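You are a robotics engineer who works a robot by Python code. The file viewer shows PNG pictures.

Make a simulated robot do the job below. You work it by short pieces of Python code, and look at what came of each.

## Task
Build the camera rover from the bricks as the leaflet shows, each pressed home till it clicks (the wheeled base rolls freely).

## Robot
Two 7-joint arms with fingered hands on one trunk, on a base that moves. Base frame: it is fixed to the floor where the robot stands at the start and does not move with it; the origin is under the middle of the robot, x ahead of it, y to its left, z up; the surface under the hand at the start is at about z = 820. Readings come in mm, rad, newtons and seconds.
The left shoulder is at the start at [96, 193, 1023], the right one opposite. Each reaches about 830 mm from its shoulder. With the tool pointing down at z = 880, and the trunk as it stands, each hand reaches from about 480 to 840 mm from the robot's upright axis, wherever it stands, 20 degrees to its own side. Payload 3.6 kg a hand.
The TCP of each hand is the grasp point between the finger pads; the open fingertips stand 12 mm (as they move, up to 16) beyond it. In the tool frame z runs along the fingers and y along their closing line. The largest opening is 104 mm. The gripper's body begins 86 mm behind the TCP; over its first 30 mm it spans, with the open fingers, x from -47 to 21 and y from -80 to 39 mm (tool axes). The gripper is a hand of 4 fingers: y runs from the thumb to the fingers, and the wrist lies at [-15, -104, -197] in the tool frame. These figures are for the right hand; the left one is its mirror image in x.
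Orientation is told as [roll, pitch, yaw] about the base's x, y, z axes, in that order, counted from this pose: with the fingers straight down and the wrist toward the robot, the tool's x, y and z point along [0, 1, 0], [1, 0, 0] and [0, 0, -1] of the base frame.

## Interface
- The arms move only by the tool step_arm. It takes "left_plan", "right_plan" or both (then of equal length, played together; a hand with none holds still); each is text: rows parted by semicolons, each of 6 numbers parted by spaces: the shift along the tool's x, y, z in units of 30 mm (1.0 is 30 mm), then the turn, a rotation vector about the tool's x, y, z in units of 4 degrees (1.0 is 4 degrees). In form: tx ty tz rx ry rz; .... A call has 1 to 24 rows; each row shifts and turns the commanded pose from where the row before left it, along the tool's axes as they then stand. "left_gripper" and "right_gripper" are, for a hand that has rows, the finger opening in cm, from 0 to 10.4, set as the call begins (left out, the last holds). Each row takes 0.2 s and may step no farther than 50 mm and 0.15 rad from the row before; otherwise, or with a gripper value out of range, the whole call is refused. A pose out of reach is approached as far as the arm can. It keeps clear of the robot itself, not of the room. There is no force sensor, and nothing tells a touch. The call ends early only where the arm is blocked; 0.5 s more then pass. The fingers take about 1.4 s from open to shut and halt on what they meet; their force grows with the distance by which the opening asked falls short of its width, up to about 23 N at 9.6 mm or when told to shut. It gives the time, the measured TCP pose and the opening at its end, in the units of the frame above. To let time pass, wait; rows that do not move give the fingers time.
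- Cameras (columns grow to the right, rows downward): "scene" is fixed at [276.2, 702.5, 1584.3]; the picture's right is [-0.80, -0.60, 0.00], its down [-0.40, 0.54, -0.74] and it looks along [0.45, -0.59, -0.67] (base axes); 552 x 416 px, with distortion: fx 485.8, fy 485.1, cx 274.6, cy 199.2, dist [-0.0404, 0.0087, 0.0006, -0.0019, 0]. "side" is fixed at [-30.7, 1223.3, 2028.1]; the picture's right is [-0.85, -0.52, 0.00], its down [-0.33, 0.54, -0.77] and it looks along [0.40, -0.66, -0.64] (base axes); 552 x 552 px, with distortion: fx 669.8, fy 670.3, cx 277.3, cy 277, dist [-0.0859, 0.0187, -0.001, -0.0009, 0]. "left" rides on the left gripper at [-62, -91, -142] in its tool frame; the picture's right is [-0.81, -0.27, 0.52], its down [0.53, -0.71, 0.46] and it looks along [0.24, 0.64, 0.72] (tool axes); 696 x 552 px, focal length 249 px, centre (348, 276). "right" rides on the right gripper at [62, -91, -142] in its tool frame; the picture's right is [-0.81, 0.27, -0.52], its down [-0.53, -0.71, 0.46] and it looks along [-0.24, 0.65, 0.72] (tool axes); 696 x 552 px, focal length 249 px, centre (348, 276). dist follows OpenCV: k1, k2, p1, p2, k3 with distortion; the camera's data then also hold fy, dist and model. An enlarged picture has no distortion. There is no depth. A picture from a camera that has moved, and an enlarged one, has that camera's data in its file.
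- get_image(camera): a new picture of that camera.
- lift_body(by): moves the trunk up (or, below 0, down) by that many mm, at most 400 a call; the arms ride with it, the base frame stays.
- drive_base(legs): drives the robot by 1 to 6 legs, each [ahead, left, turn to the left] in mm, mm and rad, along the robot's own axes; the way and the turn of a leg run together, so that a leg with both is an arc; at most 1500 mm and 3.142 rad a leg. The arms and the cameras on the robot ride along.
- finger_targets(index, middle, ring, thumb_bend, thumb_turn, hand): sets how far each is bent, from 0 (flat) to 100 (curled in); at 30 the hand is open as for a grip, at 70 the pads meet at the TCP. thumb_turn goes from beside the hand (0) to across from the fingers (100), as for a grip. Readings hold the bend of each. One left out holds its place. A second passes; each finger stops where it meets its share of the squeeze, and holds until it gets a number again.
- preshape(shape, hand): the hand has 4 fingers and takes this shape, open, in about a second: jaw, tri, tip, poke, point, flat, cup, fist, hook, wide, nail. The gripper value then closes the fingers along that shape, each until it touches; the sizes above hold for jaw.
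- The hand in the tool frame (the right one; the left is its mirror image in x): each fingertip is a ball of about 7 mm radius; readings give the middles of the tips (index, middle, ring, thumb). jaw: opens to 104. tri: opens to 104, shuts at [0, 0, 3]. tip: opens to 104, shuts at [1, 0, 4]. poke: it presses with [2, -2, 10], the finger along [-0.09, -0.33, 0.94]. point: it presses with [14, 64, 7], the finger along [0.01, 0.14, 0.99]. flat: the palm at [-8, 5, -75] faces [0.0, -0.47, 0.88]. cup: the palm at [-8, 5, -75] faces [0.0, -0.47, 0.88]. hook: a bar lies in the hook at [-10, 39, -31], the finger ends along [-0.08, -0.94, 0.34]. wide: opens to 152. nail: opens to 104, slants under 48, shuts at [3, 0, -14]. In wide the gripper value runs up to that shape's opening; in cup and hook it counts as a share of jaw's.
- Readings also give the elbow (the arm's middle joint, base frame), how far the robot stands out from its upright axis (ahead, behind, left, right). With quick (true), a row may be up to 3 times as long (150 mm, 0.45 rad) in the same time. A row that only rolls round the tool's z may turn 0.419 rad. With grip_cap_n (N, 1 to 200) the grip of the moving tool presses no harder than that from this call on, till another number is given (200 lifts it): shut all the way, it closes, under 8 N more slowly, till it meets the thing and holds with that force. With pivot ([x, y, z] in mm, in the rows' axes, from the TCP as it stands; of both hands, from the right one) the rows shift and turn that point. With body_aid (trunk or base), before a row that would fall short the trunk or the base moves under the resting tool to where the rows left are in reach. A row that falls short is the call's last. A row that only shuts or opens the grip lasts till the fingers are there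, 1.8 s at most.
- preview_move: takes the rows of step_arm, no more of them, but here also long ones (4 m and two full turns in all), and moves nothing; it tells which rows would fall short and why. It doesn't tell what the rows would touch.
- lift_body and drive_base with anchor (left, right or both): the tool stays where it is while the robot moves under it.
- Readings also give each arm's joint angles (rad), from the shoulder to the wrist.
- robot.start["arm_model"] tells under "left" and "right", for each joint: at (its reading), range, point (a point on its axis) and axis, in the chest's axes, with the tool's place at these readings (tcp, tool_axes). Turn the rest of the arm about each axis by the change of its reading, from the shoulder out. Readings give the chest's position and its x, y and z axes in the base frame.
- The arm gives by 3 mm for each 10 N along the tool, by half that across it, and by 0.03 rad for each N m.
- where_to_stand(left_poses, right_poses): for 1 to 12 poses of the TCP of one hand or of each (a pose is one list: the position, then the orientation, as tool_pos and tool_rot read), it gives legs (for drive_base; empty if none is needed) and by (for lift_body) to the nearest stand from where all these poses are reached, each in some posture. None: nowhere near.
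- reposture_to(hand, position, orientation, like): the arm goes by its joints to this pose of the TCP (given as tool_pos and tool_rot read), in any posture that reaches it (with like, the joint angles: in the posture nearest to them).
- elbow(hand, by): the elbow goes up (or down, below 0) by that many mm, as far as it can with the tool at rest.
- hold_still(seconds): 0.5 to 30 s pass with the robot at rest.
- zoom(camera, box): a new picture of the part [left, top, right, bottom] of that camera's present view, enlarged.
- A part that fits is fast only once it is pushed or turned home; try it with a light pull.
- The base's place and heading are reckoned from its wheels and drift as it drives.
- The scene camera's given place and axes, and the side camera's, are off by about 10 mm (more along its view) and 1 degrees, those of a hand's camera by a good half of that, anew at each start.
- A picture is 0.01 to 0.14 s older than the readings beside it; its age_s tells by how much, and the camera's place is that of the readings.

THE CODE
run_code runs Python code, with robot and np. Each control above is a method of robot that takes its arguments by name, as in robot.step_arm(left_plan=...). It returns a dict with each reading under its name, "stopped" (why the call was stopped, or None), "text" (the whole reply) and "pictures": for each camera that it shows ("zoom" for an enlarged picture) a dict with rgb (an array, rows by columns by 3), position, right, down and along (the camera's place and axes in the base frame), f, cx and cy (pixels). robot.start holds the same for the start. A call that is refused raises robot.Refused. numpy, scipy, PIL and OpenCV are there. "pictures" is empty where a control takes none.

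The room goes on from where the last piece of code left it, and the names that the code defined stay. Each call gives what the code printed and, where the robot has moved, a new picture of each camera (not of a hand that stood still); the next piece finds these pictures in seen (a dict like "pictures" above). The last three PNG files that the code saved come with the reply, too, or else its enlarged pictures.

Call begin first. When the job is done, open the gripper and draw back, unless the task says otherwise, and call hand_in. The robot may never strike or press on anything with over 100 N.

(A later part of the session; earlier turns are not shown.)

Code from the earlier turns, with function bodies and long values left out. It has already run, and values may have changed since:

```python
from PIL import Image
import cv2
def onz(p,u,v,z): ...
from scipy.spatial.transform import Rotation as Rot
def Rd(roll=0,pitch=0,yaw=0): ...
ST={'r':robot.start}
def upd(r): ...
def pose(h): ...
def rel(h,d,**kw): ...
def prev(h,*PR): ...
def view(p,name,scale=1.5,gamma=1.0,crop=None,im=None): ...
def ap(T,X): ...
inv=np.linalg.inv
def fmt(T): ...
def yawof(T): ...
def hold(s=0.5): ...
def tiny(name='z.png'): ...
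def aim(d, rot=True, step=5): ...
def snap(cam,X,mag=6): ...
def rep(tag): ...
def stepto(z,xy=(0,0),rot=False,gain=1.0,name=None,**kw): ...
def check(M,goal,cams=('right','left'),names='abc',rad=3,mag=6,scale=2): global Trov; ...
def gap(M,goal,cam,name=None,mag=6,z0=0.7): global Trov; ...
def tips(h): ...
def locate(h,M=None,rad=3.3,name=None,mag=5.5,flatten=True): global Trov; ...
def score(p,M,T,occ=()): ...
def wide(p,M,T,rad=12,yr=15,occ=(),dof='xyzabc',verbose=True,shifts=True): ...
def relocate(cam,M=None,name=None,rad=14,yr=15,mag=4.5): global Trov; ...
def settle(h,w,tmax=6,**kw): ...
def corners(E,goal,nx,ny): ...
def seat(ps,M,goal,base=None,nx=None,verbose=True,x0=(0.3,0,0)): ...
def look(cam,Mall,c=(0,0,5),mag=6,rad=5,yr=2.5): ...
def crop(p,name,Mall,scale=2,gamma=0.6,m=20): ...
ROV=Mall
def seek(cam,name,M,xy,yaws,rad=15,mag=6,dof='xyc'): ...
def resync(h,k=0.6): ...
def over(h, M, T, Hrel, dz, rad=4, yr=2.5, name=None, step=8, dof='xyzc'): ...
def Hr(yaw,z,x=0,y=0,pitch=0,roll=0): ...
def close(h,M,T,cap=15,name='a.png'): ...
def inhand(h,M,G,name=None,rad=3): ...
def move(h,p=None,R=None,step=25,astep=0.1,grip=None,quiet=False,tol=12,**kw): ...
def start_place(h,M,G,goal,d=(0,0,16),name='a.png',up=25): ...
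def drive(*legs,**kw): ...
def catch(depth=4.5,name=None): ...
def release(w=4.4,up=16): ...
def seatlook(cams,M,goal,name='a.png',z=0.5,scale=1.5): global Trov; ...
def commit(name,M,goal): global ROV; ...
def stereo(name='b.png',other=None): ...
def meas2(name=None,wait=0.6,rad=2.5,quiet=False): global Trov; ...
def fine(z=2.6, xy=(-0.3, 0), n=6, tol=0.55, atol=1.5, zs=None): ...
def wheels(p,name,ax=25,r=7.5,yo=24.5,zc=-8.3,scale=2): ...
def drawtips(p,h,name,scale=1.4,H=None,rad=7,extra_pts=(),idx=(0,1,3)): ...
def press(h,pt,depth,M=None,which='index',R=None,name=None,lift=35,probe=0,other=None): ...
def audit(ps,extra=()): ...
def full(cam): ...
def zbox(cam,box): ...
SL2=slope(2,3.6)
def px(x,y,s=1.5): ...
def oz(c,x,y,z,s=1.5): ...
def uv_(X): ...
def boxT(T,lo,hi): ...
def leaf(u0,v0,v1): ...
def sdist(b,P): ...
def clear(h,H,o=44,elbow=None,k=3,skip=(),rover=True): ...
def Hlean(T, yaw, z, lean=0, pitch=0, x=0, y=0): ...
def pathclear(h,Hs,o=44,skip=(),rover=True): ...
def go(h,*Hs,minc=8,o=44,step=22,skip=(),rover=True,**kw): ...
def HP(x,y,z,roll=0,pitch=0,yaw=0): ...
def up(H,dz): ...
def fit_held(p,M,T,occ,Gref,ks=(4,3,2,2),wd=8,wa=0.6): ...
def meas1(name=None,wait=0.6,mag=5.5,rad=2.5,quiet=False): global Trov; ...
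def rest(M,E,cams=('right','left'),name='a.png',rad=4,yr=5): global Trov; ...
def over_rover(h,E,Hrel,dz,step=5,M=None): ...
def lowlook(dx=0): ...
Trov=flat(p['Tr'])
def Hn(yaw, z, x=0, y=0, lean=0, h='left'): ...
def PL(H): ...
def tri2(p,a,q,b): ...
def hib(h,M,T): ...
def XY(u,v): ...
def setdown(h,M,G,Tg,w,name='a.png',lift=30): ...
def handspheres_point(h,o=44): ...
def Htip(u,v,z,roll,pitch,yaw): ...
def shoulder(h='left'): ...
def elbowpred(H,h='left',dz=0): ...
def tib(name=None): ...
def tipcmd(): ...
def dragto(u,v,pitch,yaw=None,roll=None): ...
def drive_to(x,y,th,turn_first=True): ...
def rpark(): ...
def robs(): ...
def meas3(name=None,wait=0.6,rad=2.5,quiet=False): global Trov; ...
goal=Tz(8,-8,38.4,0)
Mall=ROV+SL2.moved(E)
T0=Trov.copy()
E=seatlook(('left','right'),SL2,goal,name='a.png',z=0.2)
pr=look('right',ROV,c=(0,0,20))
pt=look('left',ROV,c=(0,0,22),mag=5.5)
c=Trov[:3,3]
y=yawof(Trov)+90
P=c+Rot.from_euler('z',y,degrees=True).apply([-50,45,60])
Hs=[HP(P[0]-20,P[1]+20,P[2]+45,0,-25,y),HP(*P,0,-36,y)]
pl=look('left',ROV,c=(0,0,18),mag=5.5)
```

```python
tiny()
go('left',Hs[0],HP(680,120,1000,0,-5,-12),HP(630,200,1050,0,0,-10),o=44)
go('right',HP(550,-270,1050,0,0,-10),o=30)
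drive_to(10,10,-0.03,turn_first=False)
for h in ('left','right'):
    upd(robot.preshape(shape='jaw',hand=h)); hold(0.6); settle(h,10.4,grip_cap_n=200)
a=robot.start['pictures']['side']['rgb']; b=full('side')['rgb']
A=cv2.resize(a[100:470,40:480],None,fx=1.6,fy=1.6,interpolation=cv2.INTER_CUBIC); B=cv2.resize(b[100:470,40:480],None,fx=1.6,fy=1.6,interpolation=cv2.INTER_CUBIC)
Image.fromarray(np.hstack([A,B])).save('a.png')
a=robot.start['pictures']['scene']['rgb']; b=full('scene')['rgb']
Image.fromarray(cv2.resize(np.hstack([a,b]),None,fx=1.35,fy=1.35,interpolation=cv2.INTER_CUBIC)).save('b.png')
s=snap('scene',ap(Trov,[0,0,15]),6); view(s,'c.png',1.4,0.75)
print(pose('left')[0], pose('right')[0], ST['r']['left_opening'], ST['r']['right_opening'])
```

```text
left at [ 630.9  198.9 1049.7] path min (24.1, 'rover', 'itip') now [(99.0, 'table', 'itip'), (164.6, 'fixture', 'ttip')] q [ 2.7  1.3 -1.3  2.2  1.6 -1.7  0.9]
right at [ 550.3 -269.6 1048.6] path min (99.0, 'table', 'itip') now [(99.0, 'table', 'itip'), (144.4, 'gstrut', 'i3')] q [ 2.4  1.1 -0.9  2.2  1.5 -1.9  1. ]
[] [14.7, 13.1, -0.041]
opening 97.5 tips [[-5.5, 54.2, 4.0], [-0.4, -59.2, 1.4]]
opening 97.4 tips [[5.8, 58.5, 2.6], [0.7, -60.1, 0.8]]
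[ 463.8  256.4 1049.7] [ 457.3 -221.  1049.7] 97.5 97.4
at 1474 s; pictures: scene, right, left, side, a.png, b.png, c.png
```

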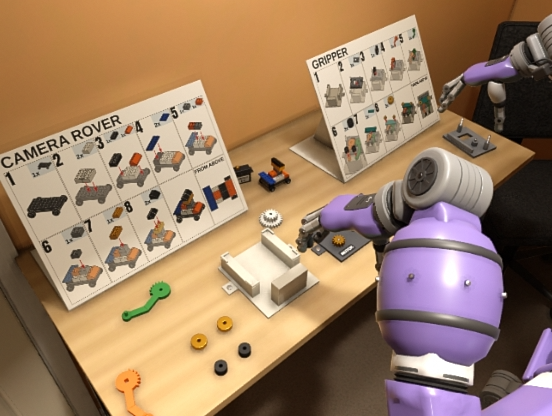

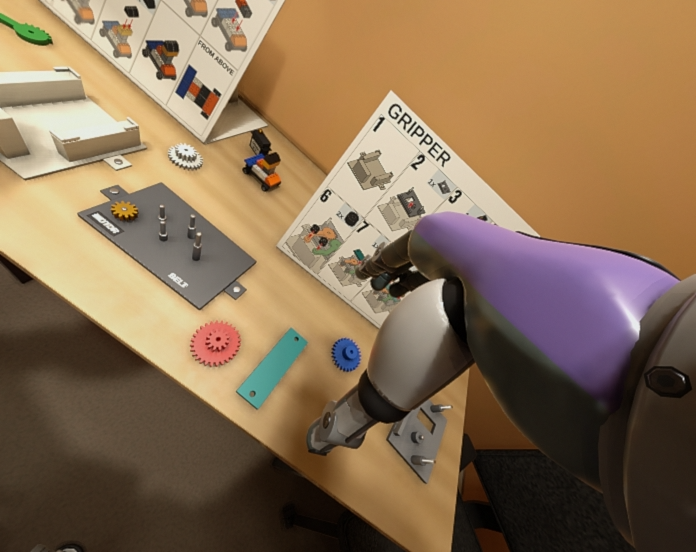

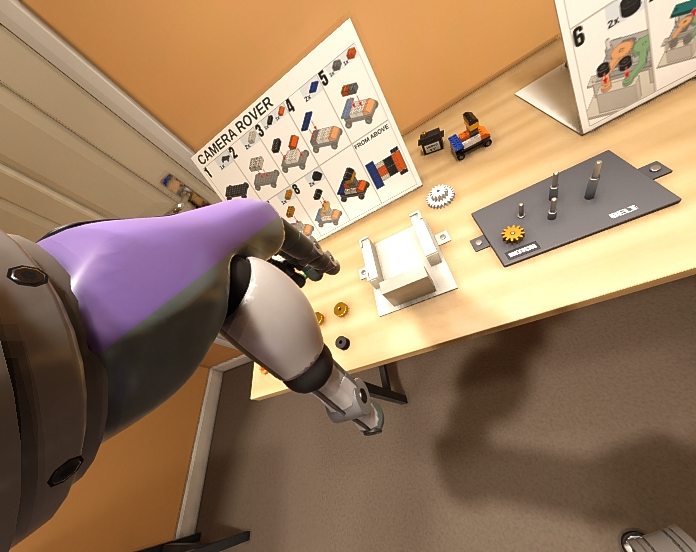

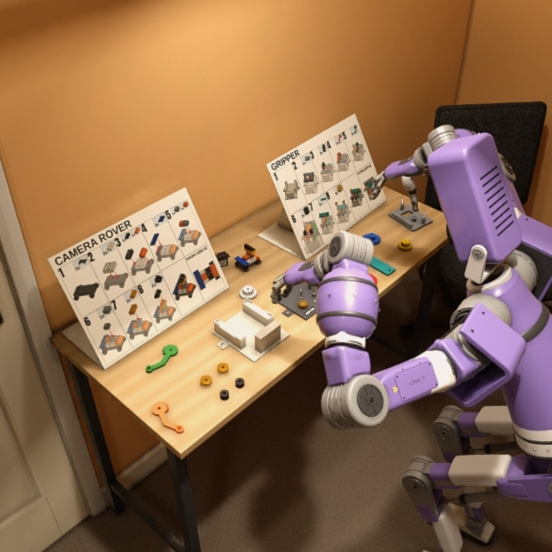

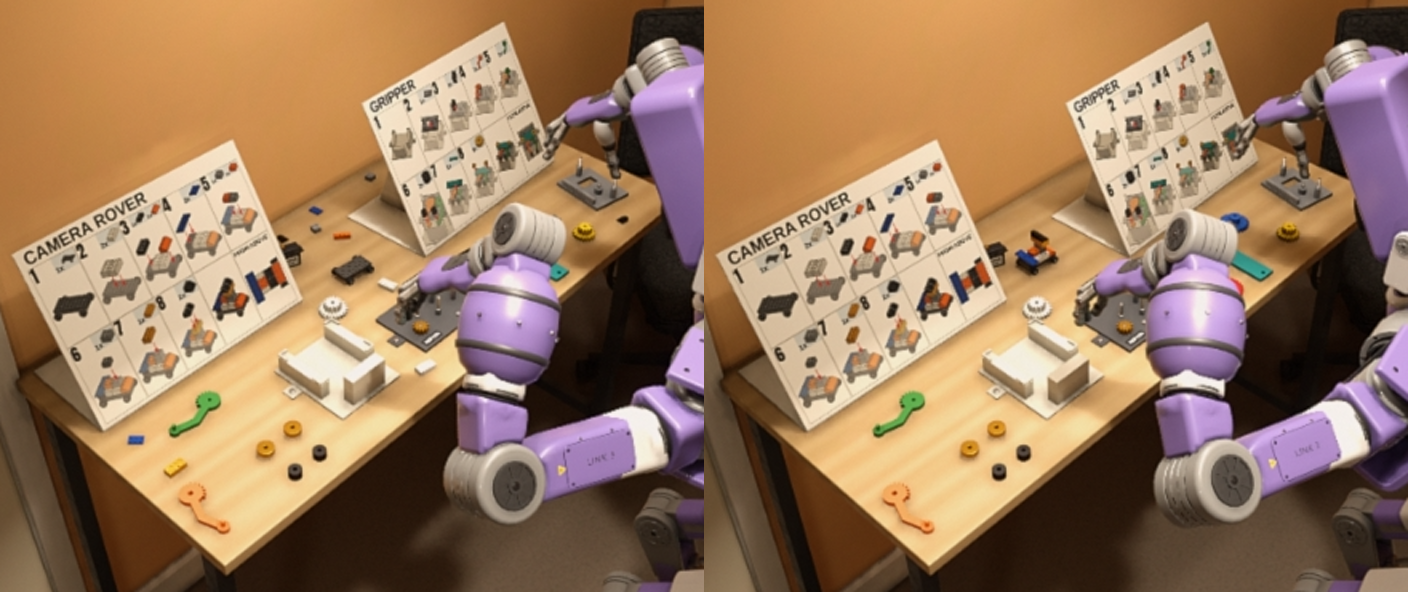

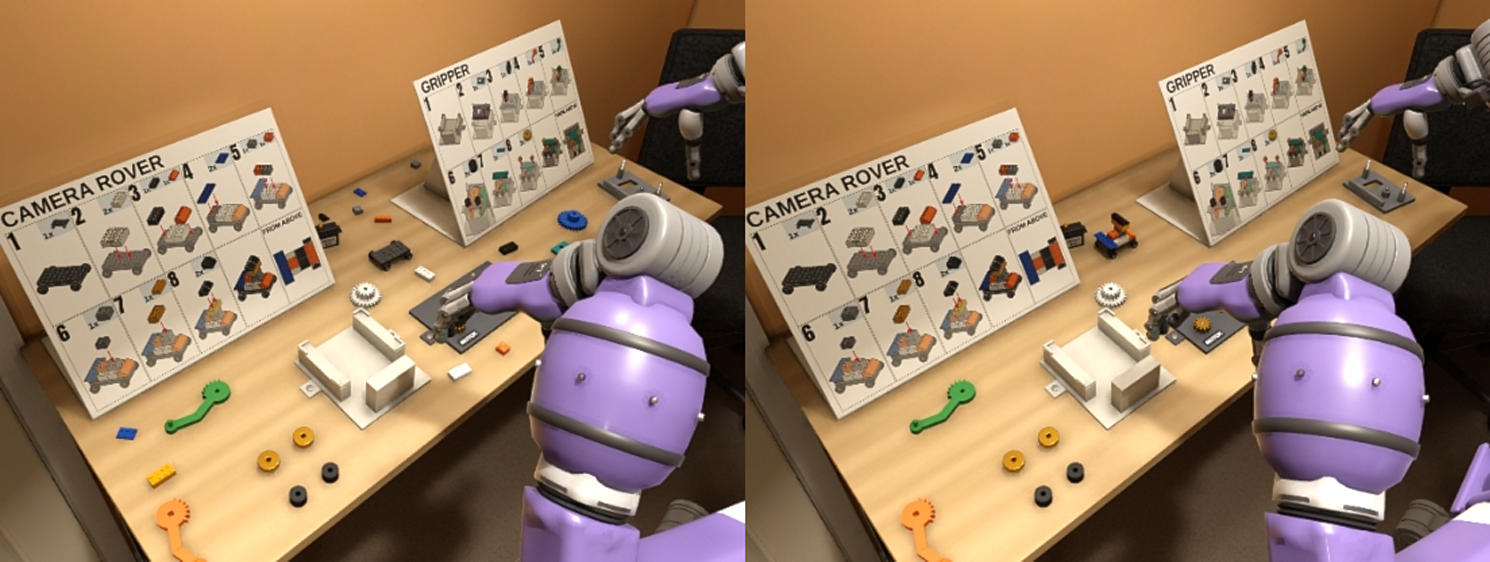

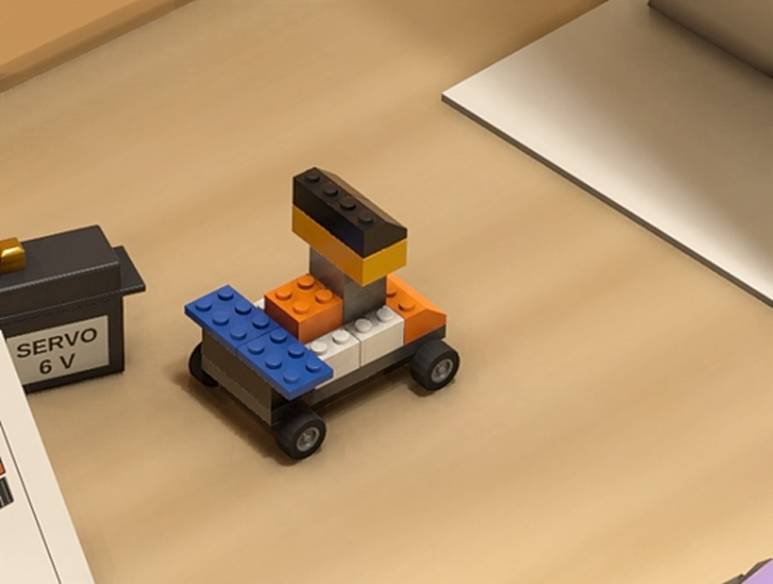

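```python
p0=dict(robot.start['pictures']['scene']); p1=full('scene')
box=(255,155,320,215)
def cr(p): return cv2.resize(p['rgb'][box[1]:box[3],box[0]:box[2]],None,fx=10,fy=10,interpolation=cv2.INTER_CUBIC)
Image.fromarray(np.hstack([cr(p0),cr(p1)])).save('a.png')
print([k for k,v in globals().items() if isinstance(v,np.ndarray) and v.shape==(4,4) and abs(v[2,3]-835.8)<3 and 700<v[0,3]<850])
for k,v in list(globals().items()):
    if isinstance(v,np.ndarray) and v.shape==(4,4) and abs(v[2,3]-835.8)<3 and 700<v[0,3]<850: print(k,fmt(v))
```

```text
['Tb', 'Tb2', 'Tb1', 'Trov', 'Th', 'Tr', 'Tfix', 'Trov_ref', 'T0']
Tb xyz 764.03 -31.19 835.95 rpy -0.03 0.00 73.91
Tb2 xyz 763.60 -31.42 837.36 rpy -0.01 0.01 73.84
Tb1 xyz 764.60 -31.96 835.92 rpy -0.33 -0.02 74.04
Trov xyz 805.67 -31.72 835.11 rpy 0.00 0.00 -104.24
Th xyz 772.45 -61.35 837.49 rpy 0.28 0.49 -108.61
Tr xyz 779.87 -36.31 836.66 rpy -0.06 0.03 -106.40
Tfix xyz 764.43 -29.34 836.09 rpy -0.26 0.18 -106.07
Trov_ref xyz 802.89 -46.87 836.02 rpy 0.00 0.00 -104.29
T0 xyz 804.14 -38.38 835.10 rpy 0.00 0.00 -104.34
at 1476 s; pictures: a.png
```

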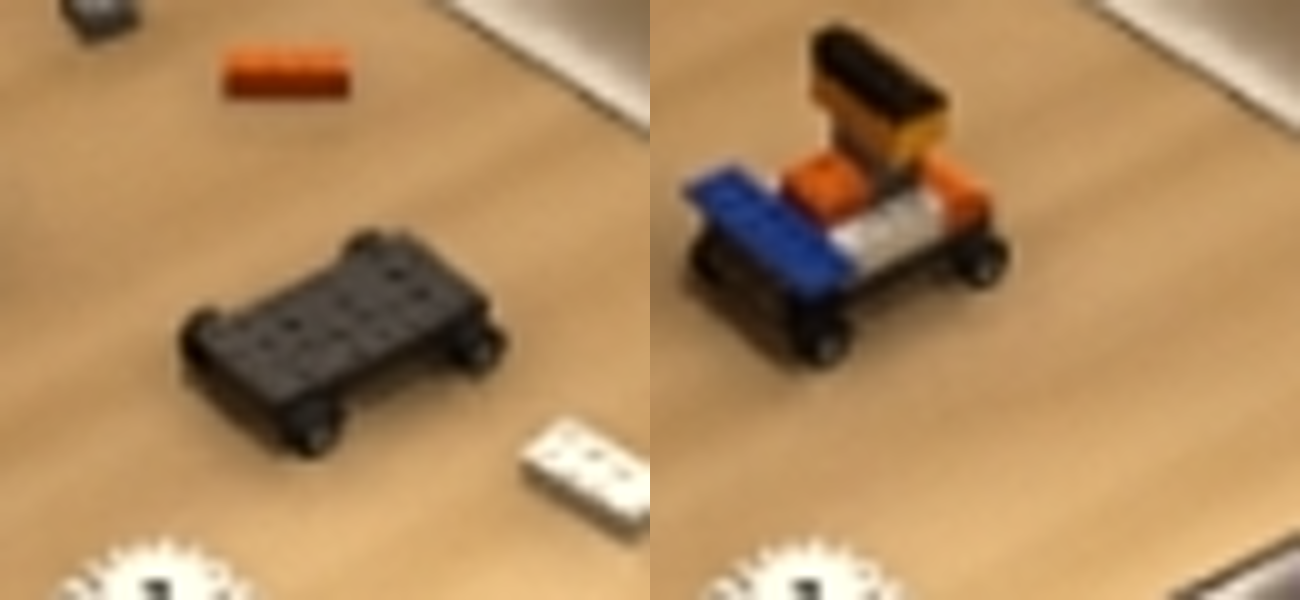

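```python
for a_,b_ in (((317,435),(178,346)),((480,350),(334,262))):
    A=onz(p1,255+a_[0]/10,155+a_[1]/10,827); B=onz(p1,255+b_[0]/10,155+b_[1]/10,827); print((B-A).round(1),np.linalg.norm(B-A).round(1))
s1=snap('scene',ap(Trov,[0,0,15]),6); hold(5); s2=snap('scene',ap(Trov,[0,0,15]),6)
g=lambda s: cv2.cvtColor(s['rgb'],cv2.COLOR_RGB2GRAY).astype('f4')
print('shift px',cv2.phaseCorrelate(g(s1)[100:340,110:350],g(s2)[100:340,110:350])); view(s2,'a.png',1.3,0.75)
```

```text
[44.8 -5.7  0. ] 45.1
[46.6 -5.5  0. ] 46.9
shift px ((-0.01700177719285989, -0.01857872262432636), 0.9629184917608897)
at 1483 s; pictures: scene, side, a.png
```

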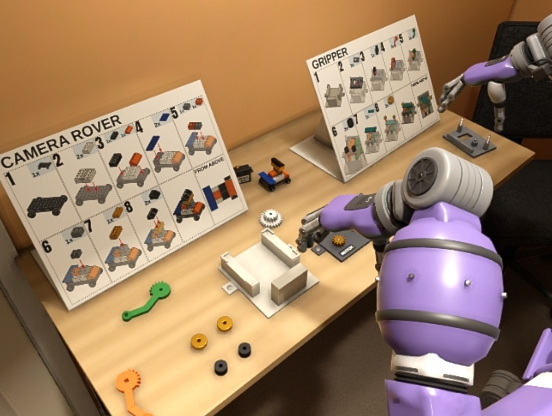

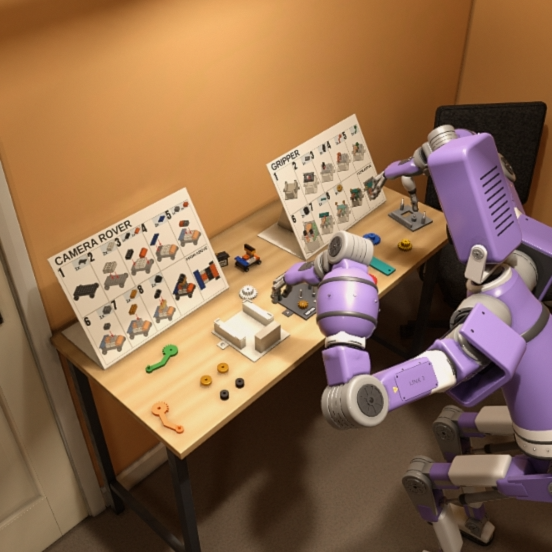

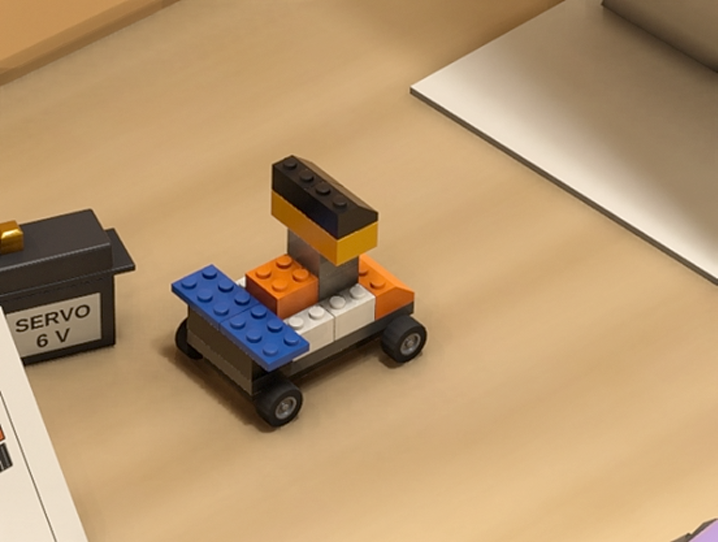

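Request:
hand_in()

```text
Handed in.
```

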